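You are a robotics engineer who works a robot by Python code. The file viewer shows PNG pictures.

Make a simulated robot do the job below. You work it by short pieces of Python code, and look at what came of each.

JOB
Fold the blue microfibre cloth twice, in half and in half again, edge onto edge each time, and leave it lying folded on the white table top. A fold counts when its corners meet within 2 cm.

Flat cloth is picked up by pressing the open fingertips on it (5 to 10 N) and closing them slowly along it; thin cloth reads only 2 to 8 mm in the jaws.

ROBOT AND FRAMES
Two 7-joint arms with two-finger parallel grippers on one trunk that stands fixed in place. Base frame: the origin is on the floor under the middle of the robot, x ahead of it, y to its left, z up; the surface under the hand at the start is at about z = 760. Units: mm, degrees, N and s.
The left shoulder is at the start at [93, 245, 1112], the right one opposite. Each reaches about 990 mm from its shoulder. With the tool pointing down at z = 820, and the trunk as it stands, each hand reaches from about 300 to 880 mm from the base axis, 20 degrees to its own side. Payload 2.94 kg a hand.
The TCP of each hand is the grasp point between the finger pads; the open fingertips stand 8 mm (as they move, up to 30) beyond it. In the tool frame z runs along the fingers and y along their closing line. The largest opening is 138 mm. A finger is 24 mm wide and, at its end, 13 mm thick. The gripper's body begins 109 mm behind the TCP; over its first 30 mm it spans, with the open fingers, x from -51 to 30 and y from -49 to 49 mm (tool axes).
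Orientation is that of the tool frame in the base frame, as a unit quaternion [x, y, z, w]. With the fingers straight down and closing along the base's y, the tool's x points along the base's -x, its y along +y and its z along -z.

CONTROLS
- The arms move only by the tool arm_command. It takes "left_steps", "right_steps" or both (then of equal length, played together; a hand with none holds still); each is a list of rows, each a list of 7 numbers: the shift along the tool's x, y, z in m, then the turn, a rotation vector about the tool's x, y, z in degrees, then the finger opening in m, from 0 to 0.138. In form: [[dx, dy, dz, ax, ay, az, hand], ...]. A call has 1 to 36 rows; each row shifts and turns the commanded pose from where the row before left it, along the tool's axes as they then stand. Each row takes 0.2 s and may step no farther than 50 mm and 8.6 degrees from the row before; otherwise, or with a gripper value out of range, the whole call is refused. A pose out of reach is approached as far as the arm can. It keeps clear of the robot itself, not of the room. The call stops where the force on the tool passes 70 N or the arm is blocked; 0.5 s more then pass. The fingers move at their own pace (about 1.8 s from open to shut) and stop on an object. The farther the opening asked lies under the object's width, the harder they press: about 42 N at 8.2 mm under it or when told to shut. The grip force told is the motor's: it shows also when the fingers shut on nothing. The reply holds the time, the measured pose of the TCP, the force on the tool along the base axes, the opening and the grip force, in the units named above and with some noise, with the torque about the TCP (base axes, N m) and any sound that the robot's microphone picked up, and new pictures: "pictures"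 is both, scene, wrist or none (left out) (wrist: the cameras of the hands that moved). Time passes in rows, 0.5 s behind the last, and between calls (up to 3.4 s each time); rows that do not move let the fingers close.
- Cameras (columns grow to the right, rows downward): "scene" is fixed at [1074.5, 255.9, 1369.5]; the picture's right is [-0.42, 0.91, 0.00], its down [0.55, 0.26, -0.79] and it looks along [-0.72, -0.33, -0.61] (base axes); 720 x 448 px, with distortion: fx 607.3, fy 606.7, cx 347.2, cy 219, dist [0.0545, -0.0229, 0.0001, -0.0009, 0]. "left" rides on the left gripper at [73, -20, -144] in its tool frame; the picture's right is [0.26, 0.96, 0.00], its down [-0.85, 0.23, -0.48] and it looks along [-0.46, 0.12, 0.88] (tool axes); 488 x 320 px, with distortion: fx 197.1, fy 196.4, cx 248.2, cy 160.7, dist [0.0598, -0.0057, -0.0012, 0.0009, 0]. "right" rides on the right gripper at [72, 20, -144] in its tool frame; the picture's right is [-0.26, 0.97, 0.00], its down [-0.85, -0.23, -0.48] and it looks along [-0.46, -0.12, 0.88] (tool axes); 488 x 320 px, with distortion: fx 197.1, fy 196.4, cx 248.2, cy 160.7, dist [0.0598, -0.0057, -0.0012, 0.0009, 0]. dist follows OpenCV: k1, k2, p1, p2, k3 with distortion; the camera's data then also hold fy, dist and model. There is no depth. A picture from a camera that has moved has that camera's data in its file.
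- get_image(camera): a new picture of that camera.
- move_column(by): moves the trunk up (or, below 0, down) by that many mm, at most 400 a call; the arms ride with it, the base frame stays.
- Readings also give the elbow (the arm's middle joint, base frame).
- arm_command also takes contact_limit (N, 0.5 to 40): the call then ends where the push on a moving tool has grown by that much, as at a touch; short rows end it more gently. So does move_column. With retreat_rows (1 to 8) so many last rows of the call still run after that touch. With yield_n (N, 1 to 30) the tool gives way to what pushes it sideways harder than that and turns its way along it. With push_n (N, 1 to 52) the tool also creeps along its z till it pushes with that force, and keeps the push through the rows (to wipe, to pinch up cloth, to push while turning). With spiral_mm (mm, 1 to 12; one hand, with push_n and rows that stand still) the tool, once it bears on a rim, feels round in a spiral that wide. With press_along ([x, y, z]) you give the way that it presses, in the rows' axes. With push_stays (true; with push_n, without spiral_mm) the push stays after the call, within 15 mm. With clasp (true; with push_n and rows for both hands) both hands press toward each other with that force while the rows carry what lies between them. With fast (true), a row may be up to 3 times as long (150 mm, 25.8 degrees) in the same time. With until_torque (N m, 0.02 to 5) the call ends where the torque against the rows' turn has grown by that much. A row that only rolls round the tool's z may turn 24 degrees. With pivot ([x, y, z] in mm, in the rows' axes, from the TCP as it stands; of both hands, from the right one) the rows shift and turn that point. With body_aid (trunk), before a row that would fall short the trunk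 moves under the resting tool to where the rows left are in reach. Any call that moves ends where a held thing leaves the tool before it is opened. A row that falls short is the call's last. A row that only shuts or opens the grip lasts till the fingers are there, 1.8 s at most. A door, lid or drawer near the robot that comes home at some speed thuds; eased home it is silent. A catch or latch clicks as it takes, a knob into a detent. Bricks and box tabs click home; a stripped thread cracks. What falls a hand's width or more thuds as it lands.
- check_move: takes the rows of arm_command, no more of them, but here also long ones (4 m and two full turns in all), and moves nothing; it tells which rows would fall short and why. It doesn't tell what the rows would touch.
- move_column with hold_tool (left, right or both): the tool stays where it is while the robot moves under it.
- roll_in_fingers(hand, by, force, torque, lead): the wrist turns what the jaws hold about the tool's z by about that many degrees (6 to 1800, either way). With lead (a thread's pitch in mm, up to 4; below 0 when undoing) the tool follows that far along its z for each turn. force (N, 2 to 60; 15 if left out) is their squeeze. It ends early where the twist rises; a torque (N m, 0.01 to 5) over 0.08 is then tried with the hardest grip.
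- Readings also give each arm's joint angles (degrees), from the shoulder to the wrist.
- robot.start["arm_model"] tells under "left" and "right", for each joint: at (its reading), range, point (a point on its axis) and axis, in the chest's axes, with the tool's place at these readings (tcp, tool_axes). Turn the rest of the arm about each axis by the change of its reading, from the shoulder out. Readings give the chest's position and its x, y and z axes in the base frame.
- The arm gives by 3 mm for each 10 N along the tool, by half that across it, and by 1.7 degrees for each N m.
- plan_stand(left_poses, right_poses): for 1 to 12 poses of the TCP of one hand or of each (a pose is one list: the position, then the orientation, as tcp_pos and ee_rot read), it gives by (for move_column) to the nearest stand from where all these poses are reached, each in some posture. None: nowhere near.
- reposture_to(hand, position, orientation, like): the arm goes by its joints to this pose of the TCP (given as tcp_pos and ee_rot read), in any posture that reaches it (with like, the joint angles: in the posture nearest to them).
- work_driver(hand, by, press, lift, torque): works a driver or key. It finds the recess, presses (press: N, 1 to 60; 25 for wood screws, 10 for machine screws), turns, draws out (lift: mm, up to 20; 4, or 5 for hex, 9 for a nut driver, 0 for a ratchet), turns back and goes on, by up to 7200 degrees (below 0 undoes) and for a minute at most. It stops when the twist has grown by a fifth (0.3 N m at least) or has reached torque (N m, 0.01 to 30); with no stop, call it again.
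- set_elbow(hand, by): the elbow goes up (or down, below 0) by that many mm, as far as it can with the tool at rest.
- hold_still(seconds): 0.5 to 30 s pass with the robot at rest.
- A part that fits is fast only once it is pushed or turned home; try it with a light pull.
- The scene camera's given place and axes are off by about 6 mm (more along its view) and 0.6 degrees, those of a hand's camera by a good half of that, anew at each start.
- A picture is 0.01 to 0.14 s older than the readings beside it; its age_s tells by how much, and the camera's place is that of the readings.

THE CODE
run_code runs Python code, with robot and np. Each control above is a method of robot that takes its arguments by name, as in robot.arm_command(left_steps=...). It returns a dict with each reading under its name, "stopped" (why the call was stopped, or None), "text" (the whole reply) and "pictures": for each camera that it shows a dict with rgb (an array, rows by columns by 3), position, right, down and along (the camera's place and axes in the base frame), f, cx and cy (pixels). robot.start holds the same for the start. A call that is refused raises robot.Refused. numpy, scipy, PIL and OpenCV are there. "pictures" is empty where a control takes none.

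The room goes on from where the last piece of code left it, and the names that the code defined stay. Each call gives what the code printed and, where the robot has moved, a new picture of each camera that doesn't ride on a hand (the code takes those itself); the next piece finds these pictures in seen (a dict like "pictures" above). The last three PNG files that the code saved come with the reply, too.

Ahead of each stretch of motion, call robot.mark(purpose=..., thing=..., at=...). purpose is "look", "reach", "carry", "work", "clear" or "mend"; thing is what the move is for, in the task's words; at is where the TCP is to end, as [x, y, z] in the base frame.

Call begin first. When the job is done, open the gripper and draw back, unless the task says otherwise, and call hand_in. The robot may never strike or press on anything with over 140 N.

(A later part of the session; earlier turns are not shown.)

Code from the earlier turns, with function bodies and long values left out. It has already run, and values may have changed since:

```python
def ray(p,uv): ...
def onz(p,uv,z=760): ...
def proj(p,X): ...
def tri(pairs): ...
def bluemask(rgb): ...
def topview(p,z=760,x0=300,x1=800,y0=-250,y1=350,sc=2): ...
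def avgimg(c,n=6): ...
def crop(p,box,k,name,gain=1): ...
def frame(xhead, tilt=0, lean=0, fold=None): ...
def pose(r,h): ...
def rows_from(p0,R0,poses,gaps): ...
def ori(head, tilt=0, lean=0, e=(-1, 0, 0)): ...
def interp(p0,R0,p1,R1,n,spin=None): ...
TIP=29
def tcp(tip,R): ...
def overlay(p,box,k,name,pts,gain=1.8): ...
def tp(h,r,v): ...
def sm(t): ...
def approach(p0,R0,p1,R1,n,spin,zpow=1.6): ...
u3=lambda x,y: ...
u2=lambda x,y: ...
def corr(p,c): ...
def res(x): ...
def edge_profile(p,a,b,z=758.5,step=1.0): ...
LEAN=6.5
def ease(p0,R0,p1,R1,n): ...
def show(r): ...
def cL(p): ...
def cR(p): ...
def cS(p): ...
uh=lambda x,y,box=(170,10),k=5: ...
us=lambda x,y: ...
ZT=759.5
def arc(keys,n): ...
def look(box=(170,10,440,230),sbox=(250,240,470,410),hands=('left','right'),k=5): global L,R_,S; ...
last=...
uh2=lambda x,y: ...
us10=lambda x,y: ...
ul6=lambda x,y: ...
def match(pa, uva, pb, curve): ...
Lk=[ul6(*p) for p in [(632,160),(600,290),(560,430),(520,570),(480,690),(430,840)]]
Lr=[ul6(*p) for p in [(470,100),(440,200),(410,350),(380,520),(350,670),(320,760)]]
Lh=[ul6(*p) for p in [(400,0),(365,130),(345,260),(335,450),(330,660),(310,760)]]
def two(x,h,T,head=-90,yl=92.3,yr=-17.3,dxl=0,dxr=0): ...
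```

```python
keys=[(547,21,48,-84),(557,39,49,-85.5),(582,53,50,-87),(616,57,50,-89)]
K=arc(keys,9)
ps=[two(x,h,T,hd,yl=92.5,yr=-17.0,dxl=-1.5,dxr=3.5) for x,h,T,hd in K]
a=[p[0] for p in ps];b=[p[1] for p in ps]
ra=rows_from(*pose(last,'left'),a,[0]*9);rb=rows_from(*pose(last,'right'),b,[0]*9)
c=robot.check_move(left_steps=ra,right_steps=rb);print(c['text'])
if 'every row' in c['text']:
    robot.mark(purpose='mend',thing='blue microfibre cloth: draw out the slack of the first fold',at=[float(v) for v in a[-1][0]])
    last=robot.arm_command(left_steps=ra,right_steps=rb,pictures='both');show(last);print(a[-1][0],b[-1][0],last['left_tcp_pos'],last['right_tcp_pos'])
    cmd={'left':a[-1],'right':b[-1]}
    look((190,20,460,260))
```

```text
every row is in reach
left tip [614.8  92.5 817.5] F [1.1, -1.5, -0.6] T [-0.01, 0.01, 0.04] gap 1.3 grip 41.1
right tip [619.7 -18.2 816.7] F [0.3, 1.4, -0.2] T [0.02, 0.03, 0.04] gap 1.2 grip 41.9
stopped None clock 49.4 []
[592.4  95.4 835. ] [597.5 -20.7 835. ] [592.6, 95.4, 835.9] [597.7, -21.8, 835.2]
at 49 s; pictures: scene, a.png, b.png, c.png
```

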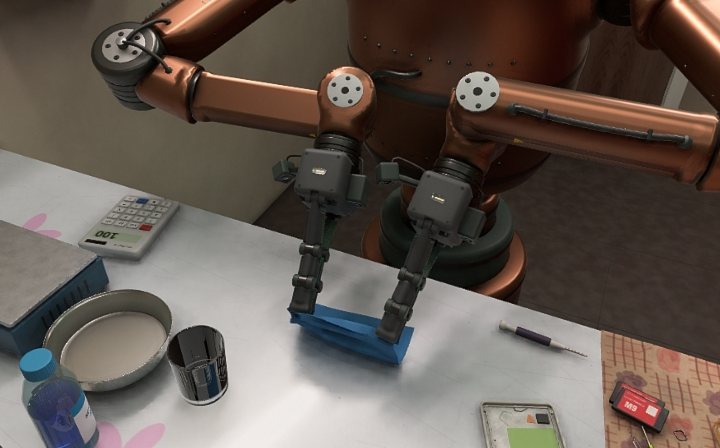

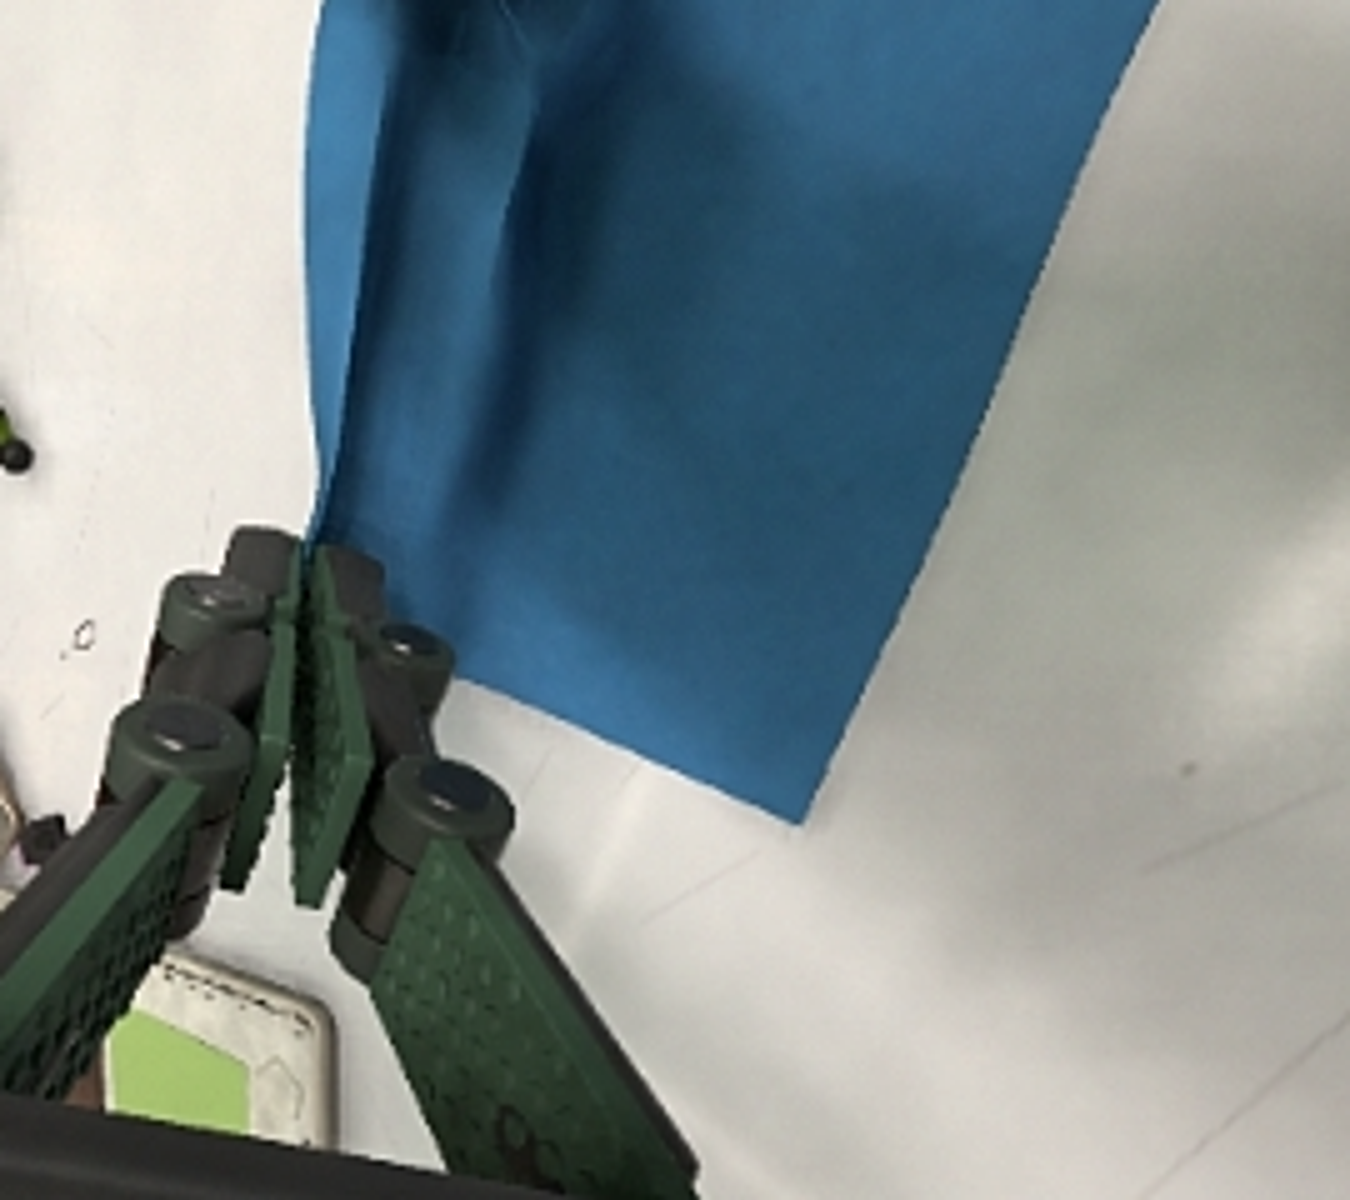

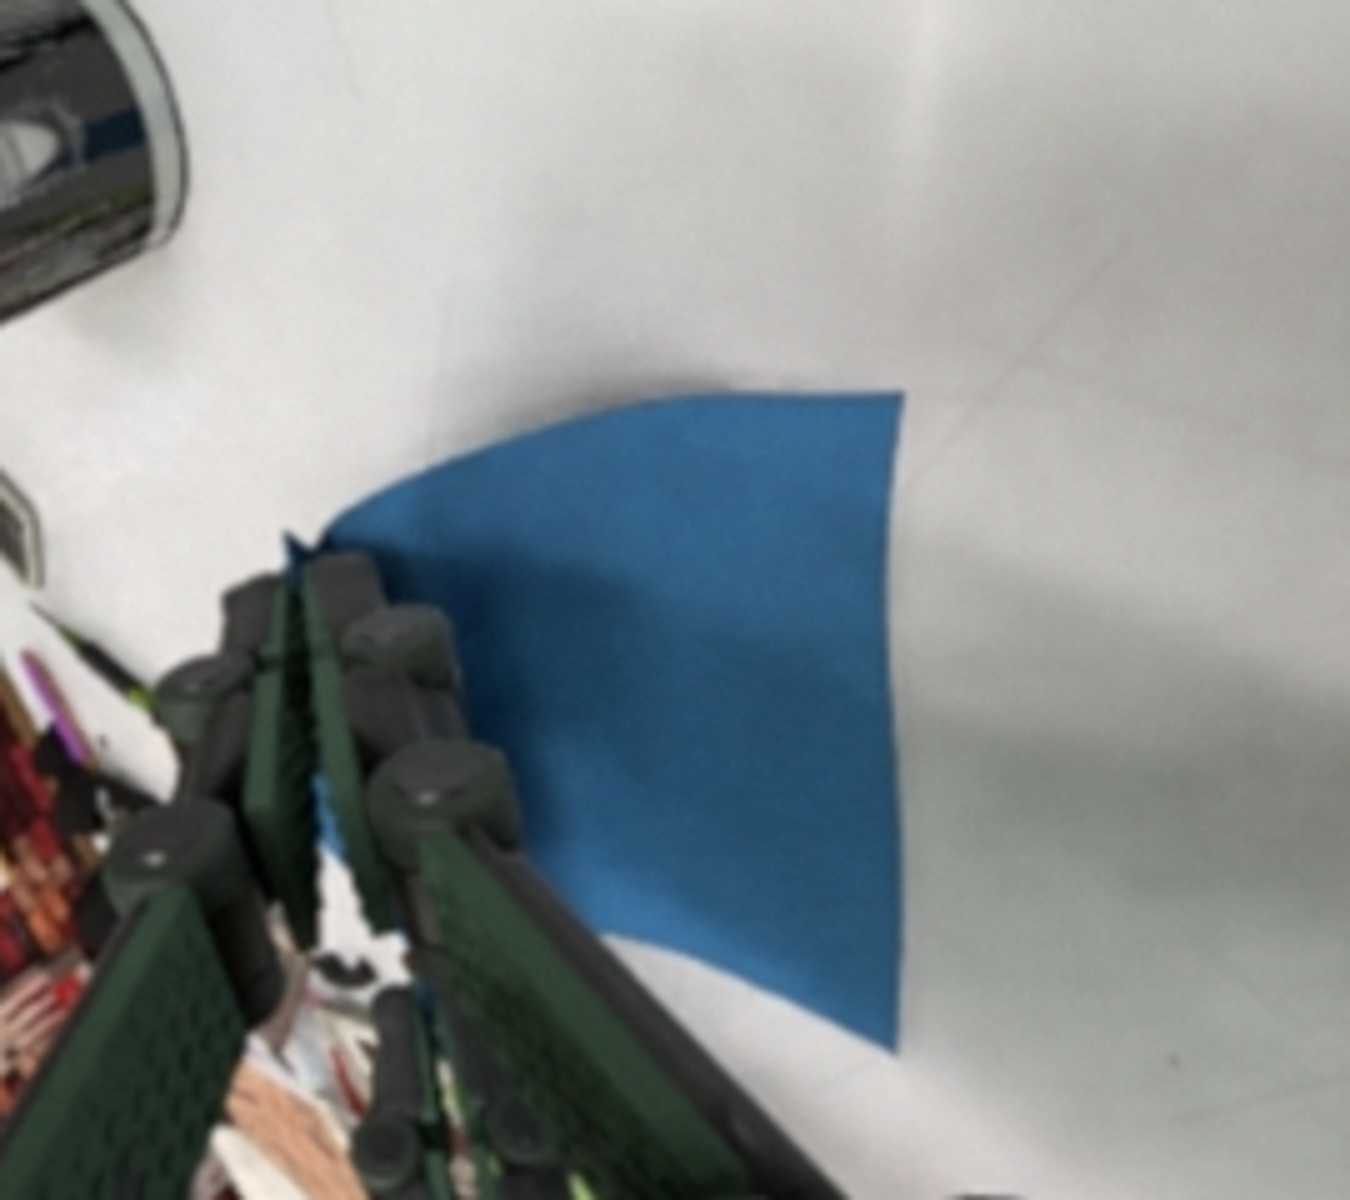

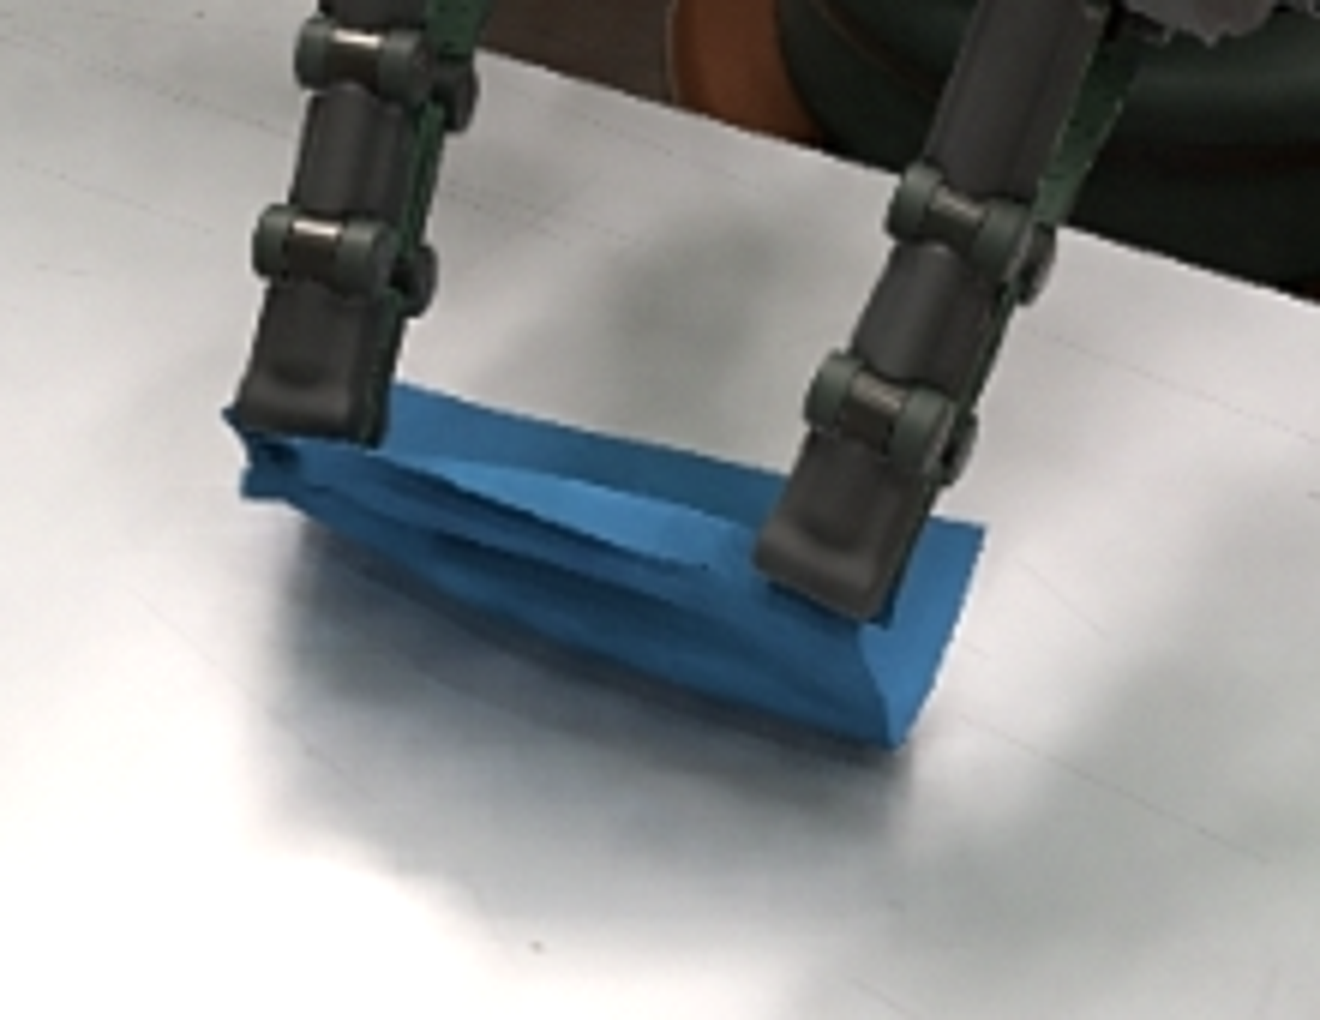

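```python
uh3=lambda x,y:uh(x,y,(190,20))
print('A',onz(cR(R_),[uh3(905,391)],759.5),'B',tri([(cL(L),uh3(803,826)),(cR(R_),uh3(899,1055)),(cS(S),us(985,524))]))
Sl=[us(*p) for p in [(985,524),(965,590),(935,680),(893,752),(885,700),(868,665),(857,622)]]
for p in [(730,795),(650,758),(560,718),(460,680)]: print('left edge',match(cL(L),uh3(*p),cS(S),Sl[:4]))
for p in [(800,1000),(700,962),(610,935)]: print('left edge R',match(cR(R_),uh3(*p),cS(S),Sl[:4]))
for p in [(800,392),(700,396),(600,408),(500,440),(400,485),(330,535)]: print('right edge',onz(cR(R_),[uh3(*p)],760), [ (lambda d,o:o+d*(yy-o[1])/d[1])(ray(cR(R_),[uh3(*p)])[0],cR(R_)['position']) for yy in (-36,)])
Lk=[uh3(*p) for p in [(538,90),(515,190),(495,290),(465,420),(435,540)]]
Lr=[uh3(*p) for p in [(395,50),(378,150),(360,300),(340,450),(320,530)]]
Lh=[uh3(*p) for p in [(325,0),(308,100),(305,250),(312,400),(318,480)]]
for nm,cur,pts in (('kink',Lk,[(480,465),(580,483),(680,510)]),('ridge',Lr,[(450,487),(550,525),(650,557)]),('hem',Lh,[(420,528),(520,560),(620,590)])):
    for p in pts: print(nm,match(cS(S),us(*p),cL(L),cur))
S=avgimg('scene',3);crop(S,(280,290,425,375),10,'c.png',1.9)
```

```text
A [[543.8 -45.1 759.5]] B (array([531.5, 100.7, 761.1]), [array([ 0.3, -0.3]), array([-0.3, -0.2]), array([ 0.3, -0. ])])
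left edge (array([544.3, 102.2, 762.3]), np.float64(0.0))
left edge (array([561.3, 103.9, 760.7]), np.float64(0.0))
left edge (array([581.9, 105.5, 761.5]), np.float64(0.0))
left edge (array([603.4, 106.5, 769.3]), np.float64(0.0))
left edge R (array([552.6, 102.6, 758.8]), np.float64(0.0))
left edge R (array([575.9, 105.4, 760.3]), np.float64(0.0))
left edge R (array([597.8, 105.8, 765.7]), np.float64(0.0))
right edge [[557.9 -44.2 760. ]] [array([566.5, -36. , 742.4])]
right edge [[573.8 -42.4 760. ]] [array([581.8, -36. , 746.6])]
right edge [[593.  -38.7 760. ]] [array([596.8, -36. , 754.7])]
right edge [[617.  -29.7 760. ]] [array([607.1, -36. , 771.1])]
right edge [[649.  -14.7 760. ]] [array([613.5, -36. , 792. ])]
right edge [[680.1   5.  760. ]] [array([612.4, -36. , 811.3])]
kink (array([601.5,  11.4, 807.7]), np.float64(0.1))
kink (array([597.7,  32.5, 808. ]), np.float64(0.1))
kink (array([595.3,  54. , 807.4]), np.float64(0.1))
ridge (array([620.1,  14.1, 820.4]), np.float64(0.0))
ridge (array([618.3,  35.5, 817.3]), np.float64(0.1))
ridge (array([615.8,  56.3, 815.1]), np.float64(0.1))
hem (array([634.7,  14.9, 823.4]), np.float64(0.0))
hem (array([631. ,  34.9, 819.7]), np.float64(0.1))
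hem (array([626.1,  54.5, 815.1]), np.float64(0.0))
at 49 s; pictures: c.png
```

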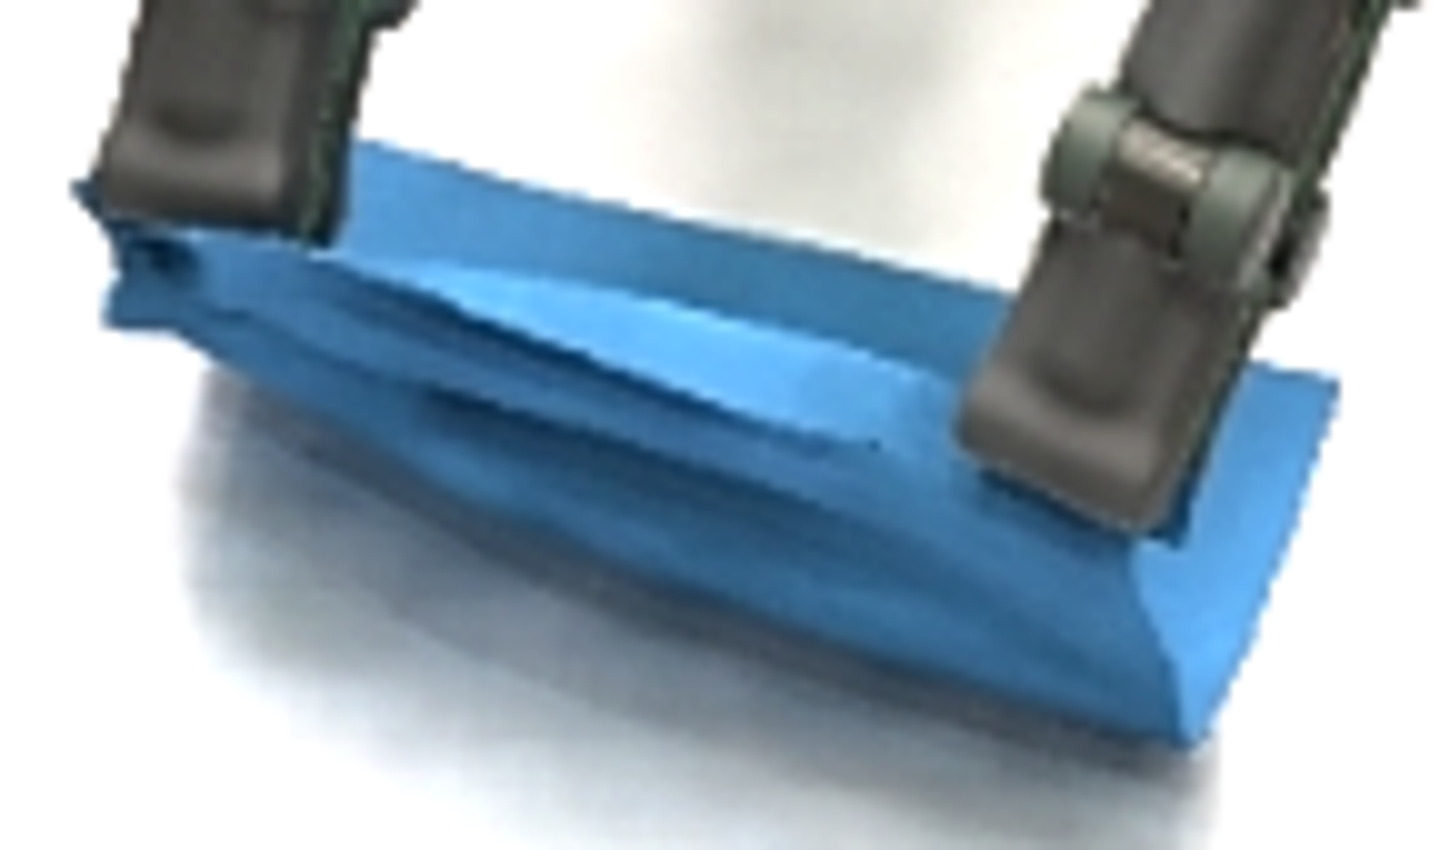

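```python
A2=np.array([543.8,-45.1,ZT]);B2=np.array([531.5,100.7,ZT])
def fpose(sl,sr,h,T,head,A,B,latl=-14.5,latr=21.5):
    g=(B-A)/np.linalg.norm(B-A);f=np.array([g[1],-g[0],0])
    e=np.array([-np.cos(np.radians(head+90)),-np.sin(np.radians(head+90)),0])
    Rl_=ori(head,T,LEAN,e);Rr_=ori(head,T,-LEAN,e);u=np.array([0,0,h])
    return (tcp(B+f*sl+g*latl+u,Rl_),Rl_),(tcp(A+f*sr+g*latr+u,Rr_),Rr_)
keys=[(80,57,50,-89,2.2),(61,57,59,-87.5,1.5),(43,49,67,-86,0.5),(29,36,71,-85.2,0),(24,29,72,-85,0)]
K=arc(keys,11)
ps=[fpose(s_+d,s_-d,h,T,hd,A2,B2,-15,20.8) for s_,h,T,hd,d in K]
a=[p[0] for p in ps];b=[p[1] for p in ps]
ra=rows_from(*cmd['left'],a,[0]*11);rb=rows_from(*cmd['right'],b,[0]*11)
print(np.round(np.array(ra)[:,:3]*1000,1)[:2],np.round(np.array(rb)[:,:3]*1000,1)[:2])
c=robot.check_move(left_steps=ra,right_steps=rb);print(c['text'])
if 'every row' in c['text']:
    robot.mark(purpose='work',thing='blue microfibre cloth: first fold',at=[float(v) for v in a[-1][0]])
    last=robot.arm_command(left_steps=ra,right_steps=rb,pictures='both');show(last);print(a[-1][0],b[-1][0],last['left_tcp_pos'],last['right_tcp_pos'])
    cmd={'left':a[-1],'right':b[-1]}
    look((190,0,420,220))
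```

```text
[[ 0.7  3.1 -3.7]
 [ 1.   4.4 -4.4]] [[ 0.8  3.  -3.7]
 [ 0.   4.2 -4.2]]
every row is in reach
left tip [557.1  87.5 787.9] F [-0.3, 0.0, 0.8] T [-0.03, 0.04, -0.02] gap 1.3 grip 41.9
right tip [566.6 -22.3 789.6] F [-0.7, 1.1, 0.3] T [0.0, 0.03, 0.02] gap 1.2 grip 41.3
stopped None clock 52.3 []
[529.1  88.7 797.4] [539.  -28.  797.4] [529.5, 88.5, 796.7] [539.6, -27.9, 798.5]
at 52 s; pictures: scene, a.png, b.png, c.png
```

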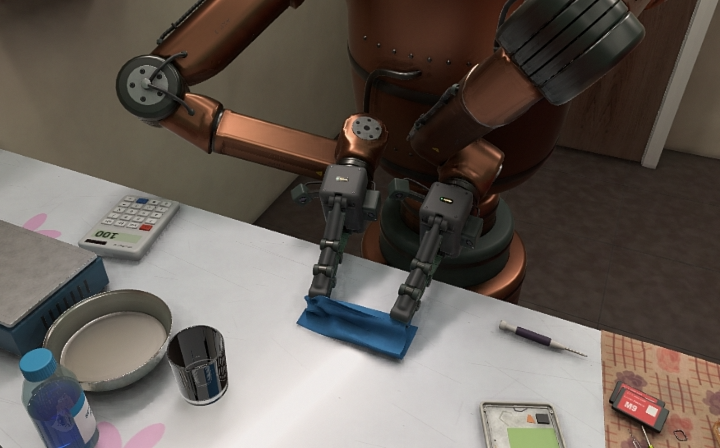

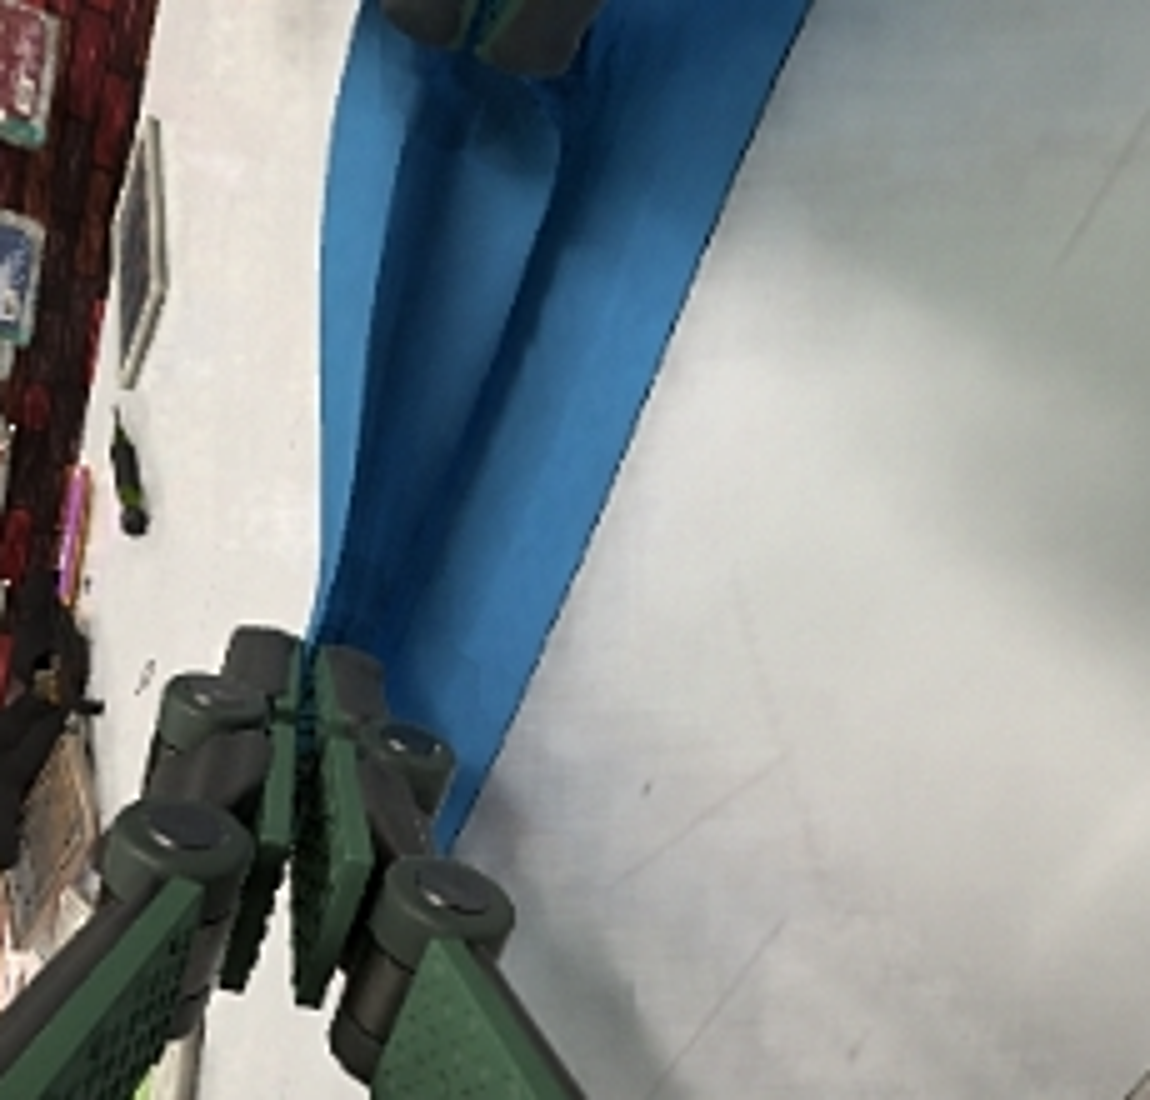

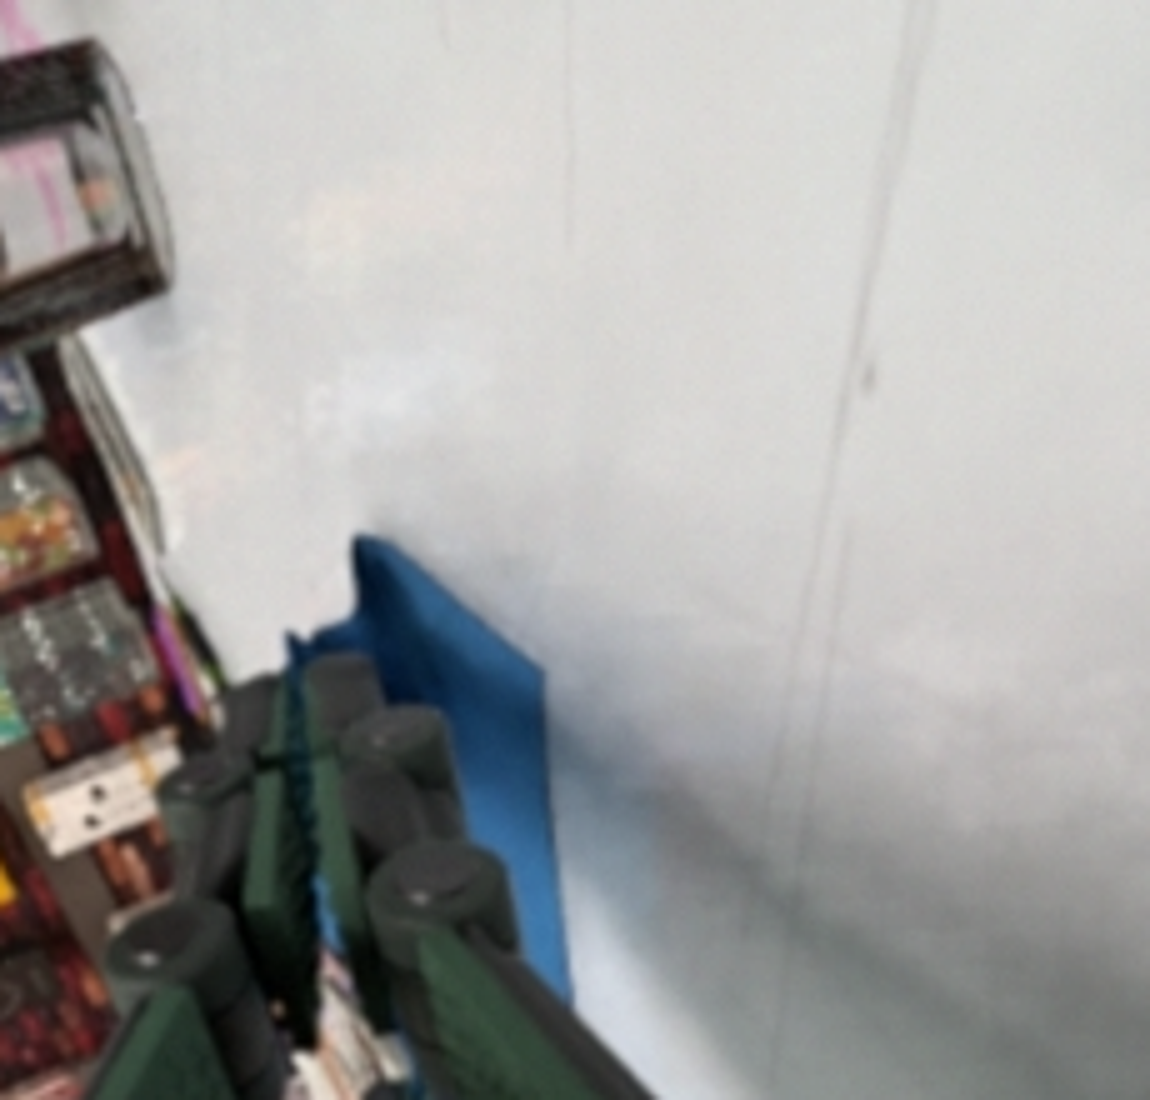

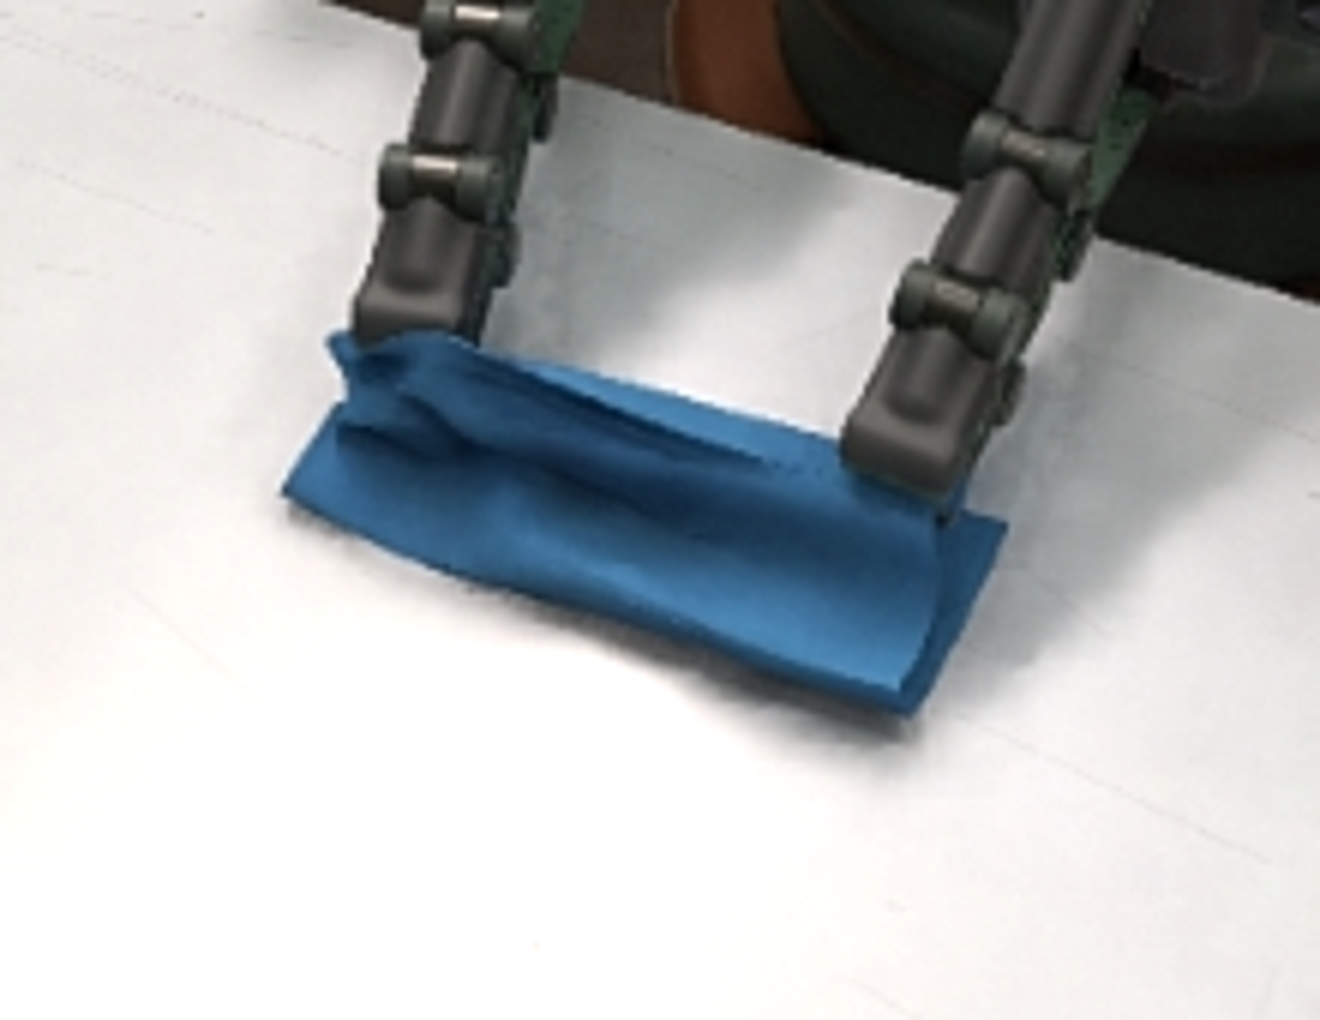

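```python
uh4=lambda x,y:uh(x,y,(190,0))
print('A',onz(cR(R_),[uh4(546,672)],760),'B',onz(cS(S),[us(1008,522)],760.5))
print('near edge L',onz(cL(L),[uh4(812,0),uh4(700,275),uh4(600,520),uh4(450,845)],760))
print('foldR',tri([(cR(R_),uh4(362,535)),(cS(S),us(281,492))]))
print('notch',tri([(cR(R_),uh4(356,615)),(cS(S),us(345,398))]))
print('D',tri([(cR(R_),uh4(287,631)),(cS(S),us(330,335))]))
for z in (762,766,770): print(z,onz(cS(S),[us(912,715),us(900,690),us(750,660),us(600,610),us(450,575)],z).tolist())
print(last['left_elbow'],last['left_joint angles'],last['right_joint angles'])
```

```text
A [[526.3 -43.4 760. ]] B [[528.5 104.7 760.5]]
near edge L [[529.2 -23.5 760. ]
 [527.7   6.3 760. ]
 [526.4  39.7 760. ]
 [529.4 100.7 760. ]]
foldR (array([589.4, -44.5, 762.4]), [array([-0.1, -0.2]), array([0.2, 0. ])])
notch (array([567.8, -40.1, 773.8]), [array([0.2, 0.5]), array([-0.3,  0. ])])
D (array([563.8, -45. , 787.9]), [array([0.1, 0.2]), array([-0.1,  0. ])])
762 [[588.9162580539067, 104.79741926420346, 762.0], [583.7845745178495, 100.1696509791534, 762.0], [589.5869653777846, 68.43759443751671, 762.0], [590.4235937367016, 33.82078999423436, 762.0], [595.0791577655959, 0.09403038654306783, 762.0]]
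766 [[592.0871971611887, 105.77661705901352, 766.0], [586.9894551581208, 101.17945735471687, 766.0], [592.7534683512716, 69.65728020964883, 766.0], [593.5845631559769, 35.269435210522204, 766.0], [598.2093347599368, 1.765748190180858, 766.0]]
770 [[595.2581362684707, 106.75581485382361, 770.0], [590.1943357983921, 102.18926373028035, 770.0], [595.9199713247585, 70.87696598178096, 770.0], [596.7455325752521, 36.71808042681005, 770.0], [601.3395117542777, 3.4374659938186767, 770.0]]
[470.6, 206.7, 1154.5] [106.5, 19.8, -125.2, 131.2, -163.2, 109.5, 62.9] [58.9, 40.9, -100.0, 126.7, -30.1, -92.0, 17.6]
at 52 s; pictures: none, as the robot has not moved
```

```python
def tipof(h): p,R=cmd[h]; return p+R.apply([0,0,TIP])
tl0,tr0=tipof('left'),tipof('right')
steps=[(0,2,72,8),(0,4,72,16),(-5,6,72,20),(-16,9,71,22),(-30,15,68,24),(-42,26,63,28),(-50,42,57,32),(-54,60,50,36)]
a=[];b=[]
for i,(dx,dz,T,g) in enumerate(steps):
    e=np.array([-np.cos(np.radians(5)),-np.sin(np.radians(5)),0]);sp=max(0,i-4)*3
    R1_=ori(-85,T,LEAN,e);R2_=ori(-85,T,-LEAN,e)
    a.append((tcp(tl0+[dx,sp,dz],R1_),R1_));b.append((tcp(tr0+[dx,0,dz],R2_),R2_))
gs=[s_[3] for s_ in steps]
ra=rows_from(*cmd['left'],a,gs);rb=rows_from(*cmd['right'],b,gs)
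c=robot.check_move(left_steps=ra,right_steps=rb);print(c['text'])
if 'every row' in c['text']:
    robot.mark(purpose='clear',thing='blue microfibre cloth',at=[float(v) for v in a[-1][0]])
    last=robot.arm_command(left_steps=ra,right_steps=rb,pictures='both');show(last);print(a[-1][0],b[-1][0],last['left_tcp_pos'],last['right_tcp_pos'])
    cmd={'left':a[-1],'right':b[-1]}
    look((190,0,420,220))
```

```text
every row is in reach
left tip [504.4  97.7 848.5] F [0.9, 0.4, 0.3] T [-0.04, 0.02, 0.03] gap 36.4 grip 0.1
right tip [513.  -23.7 848. ] F [-0.6, -0.4, 0.3] T [0.0, 0.01, 0.06] gap 36.1 grip 0.1
stopped None clock 55.0 []
[480.4  98.1 867. ] [490.3 -27.6 867. ] [482.0, 99.1, 866.9] [491.2, -29.0, 866.4]
at 55 s; pictures: scene, a.png, b.png, c.png
```

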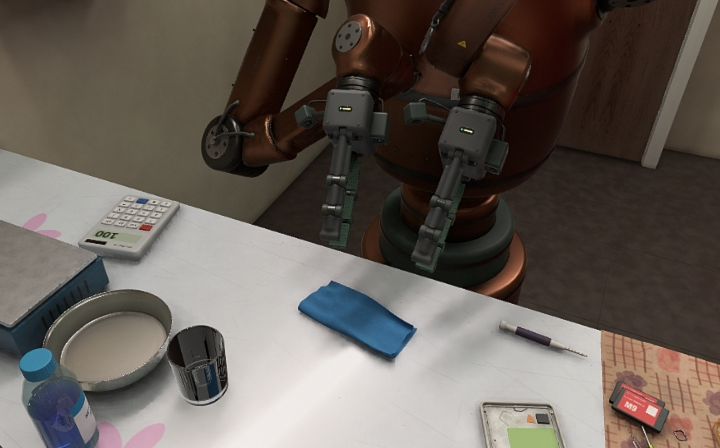

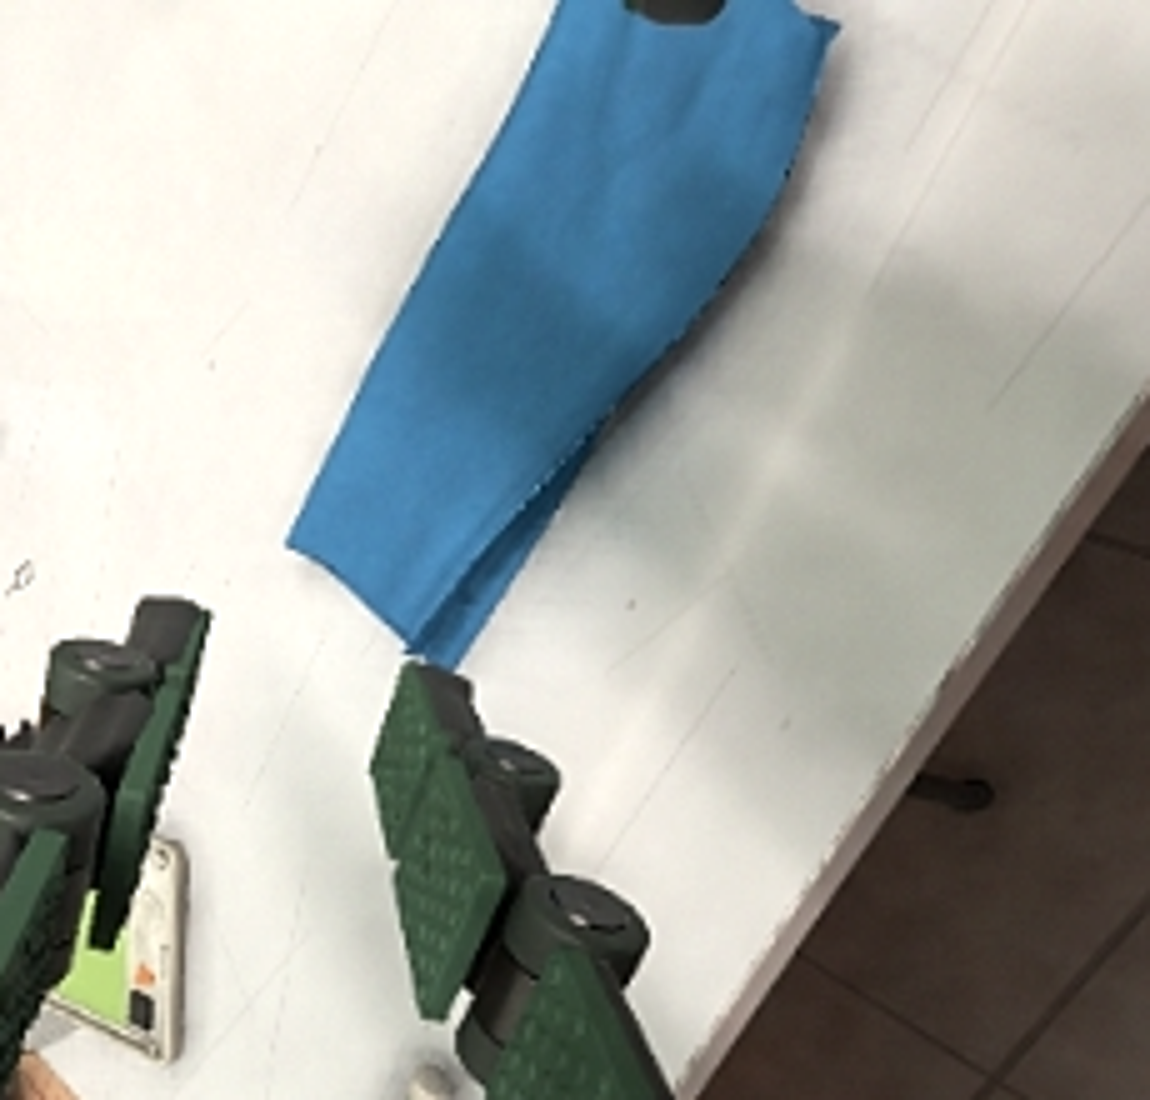

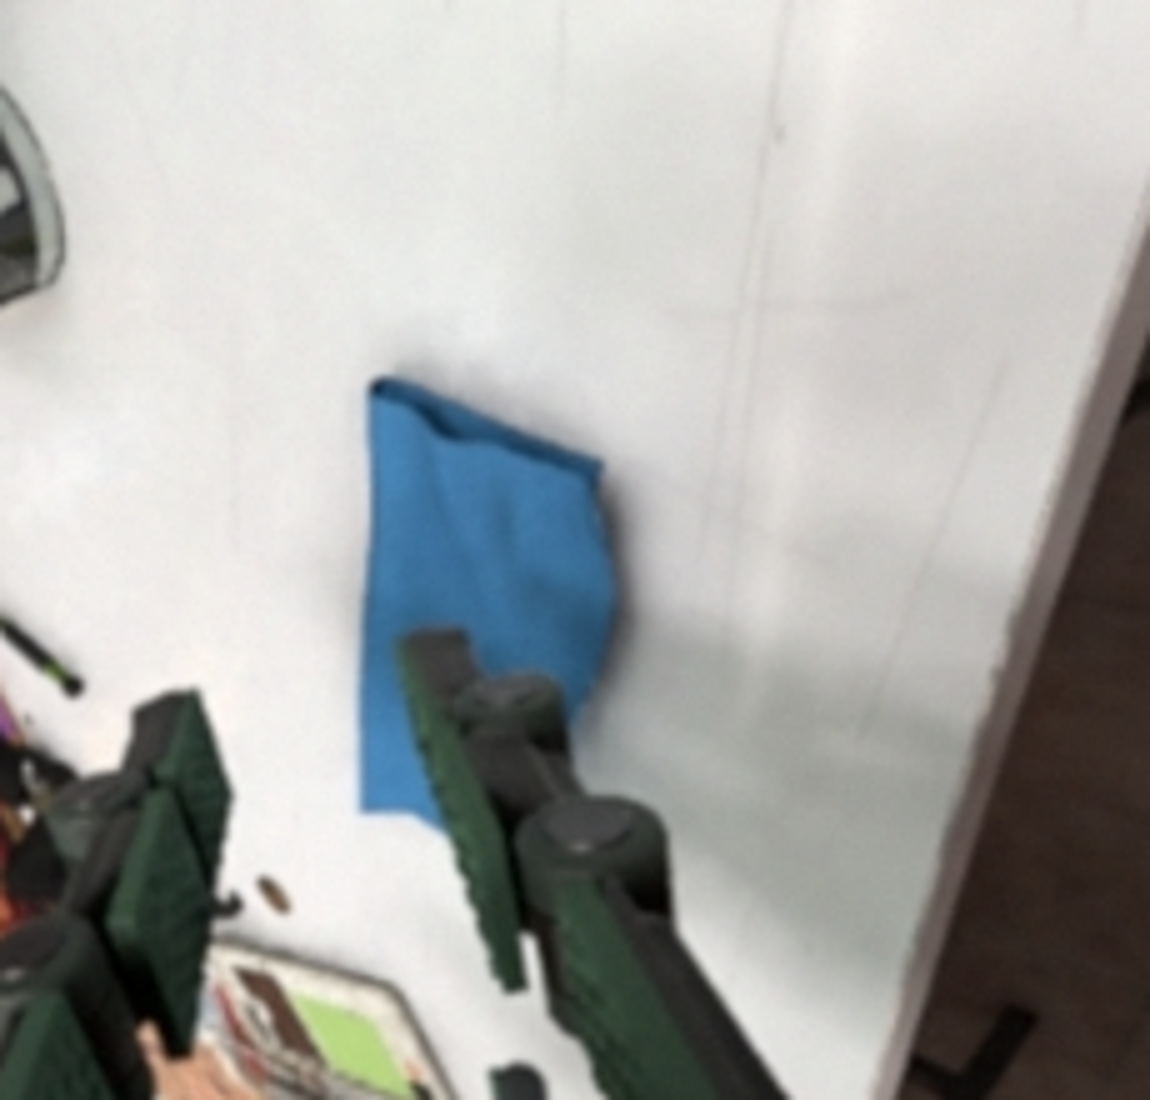

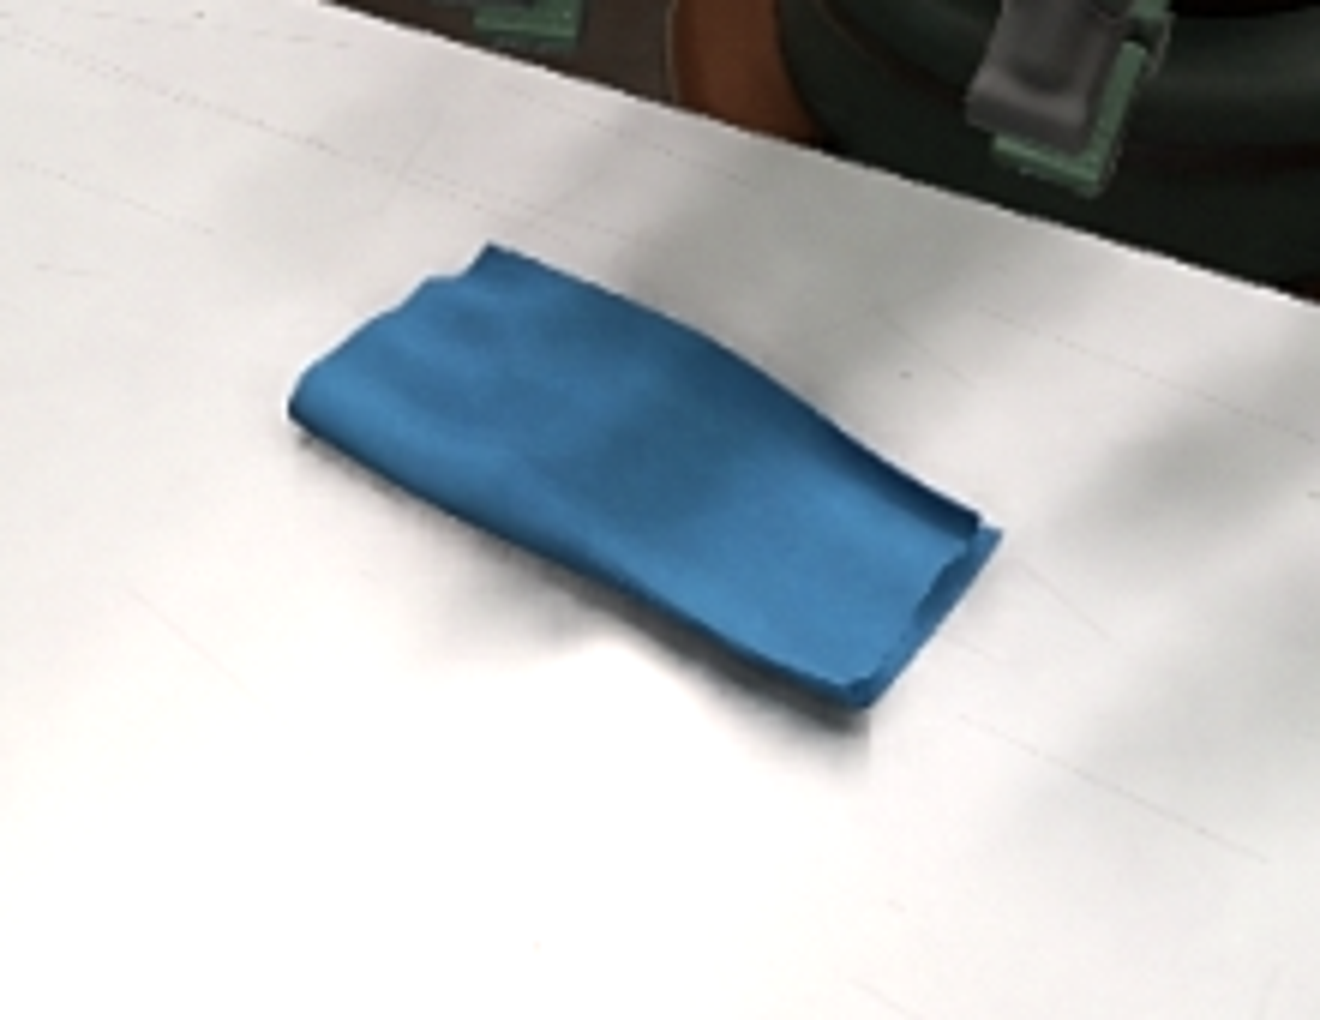

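```python
L=avgimg('left',3);R_=avgimg('right',3);S=avgimg('scene',3)
crop(L,(235,0,375,150),8,'a.png',1.3);crop(R_,(250,65,330,175),11,'b.png',1.5);crop(S,(290,272,425,368),10,'c.png',1.5)
print('C',tri([(cL(L),uh4(407,652)),(cS(S),us(979,514))]))
print('B',onz(cS(S),[us(1002,533)],760.5))
print('D/A',tri([(cL(L),uh4(840,22)),(cR(R_),uh4(602,463)),(cS(S),us(490,242))]))
print('foldR',tri([(cR(R_),uh4(372,385)),(cS(S),us(288,405))]))
print('foldL',tri([(cL(L),uh4(286,545)),(cR(R_),uh4(361,809)),(cS(S),us(848,688))]))
```

```text
C (array([539.9, 101.7, 773. ]), [array([ 0.1, -0.4]), array([0.4, 0. ])])
B [[532.1 104.5 760.5]]
D/A (array([504.5, -38.4, 765.9]), [array([ 2.6, -2.1]), array([0.2, 4.7]), array([-2.5,  1.2])])
foldR (array([568.5, -54.2, 766.2]), [array([0., 0.]), array([-0.,  0.])])
foldL (array([597.4,  92.8, 772.4]), [array([ 0.2, -0.9]), array([0.3, 1. ]), array([-0.4,  0.7])])
at 55 s; pictures: a.png, b.png, c.png
```

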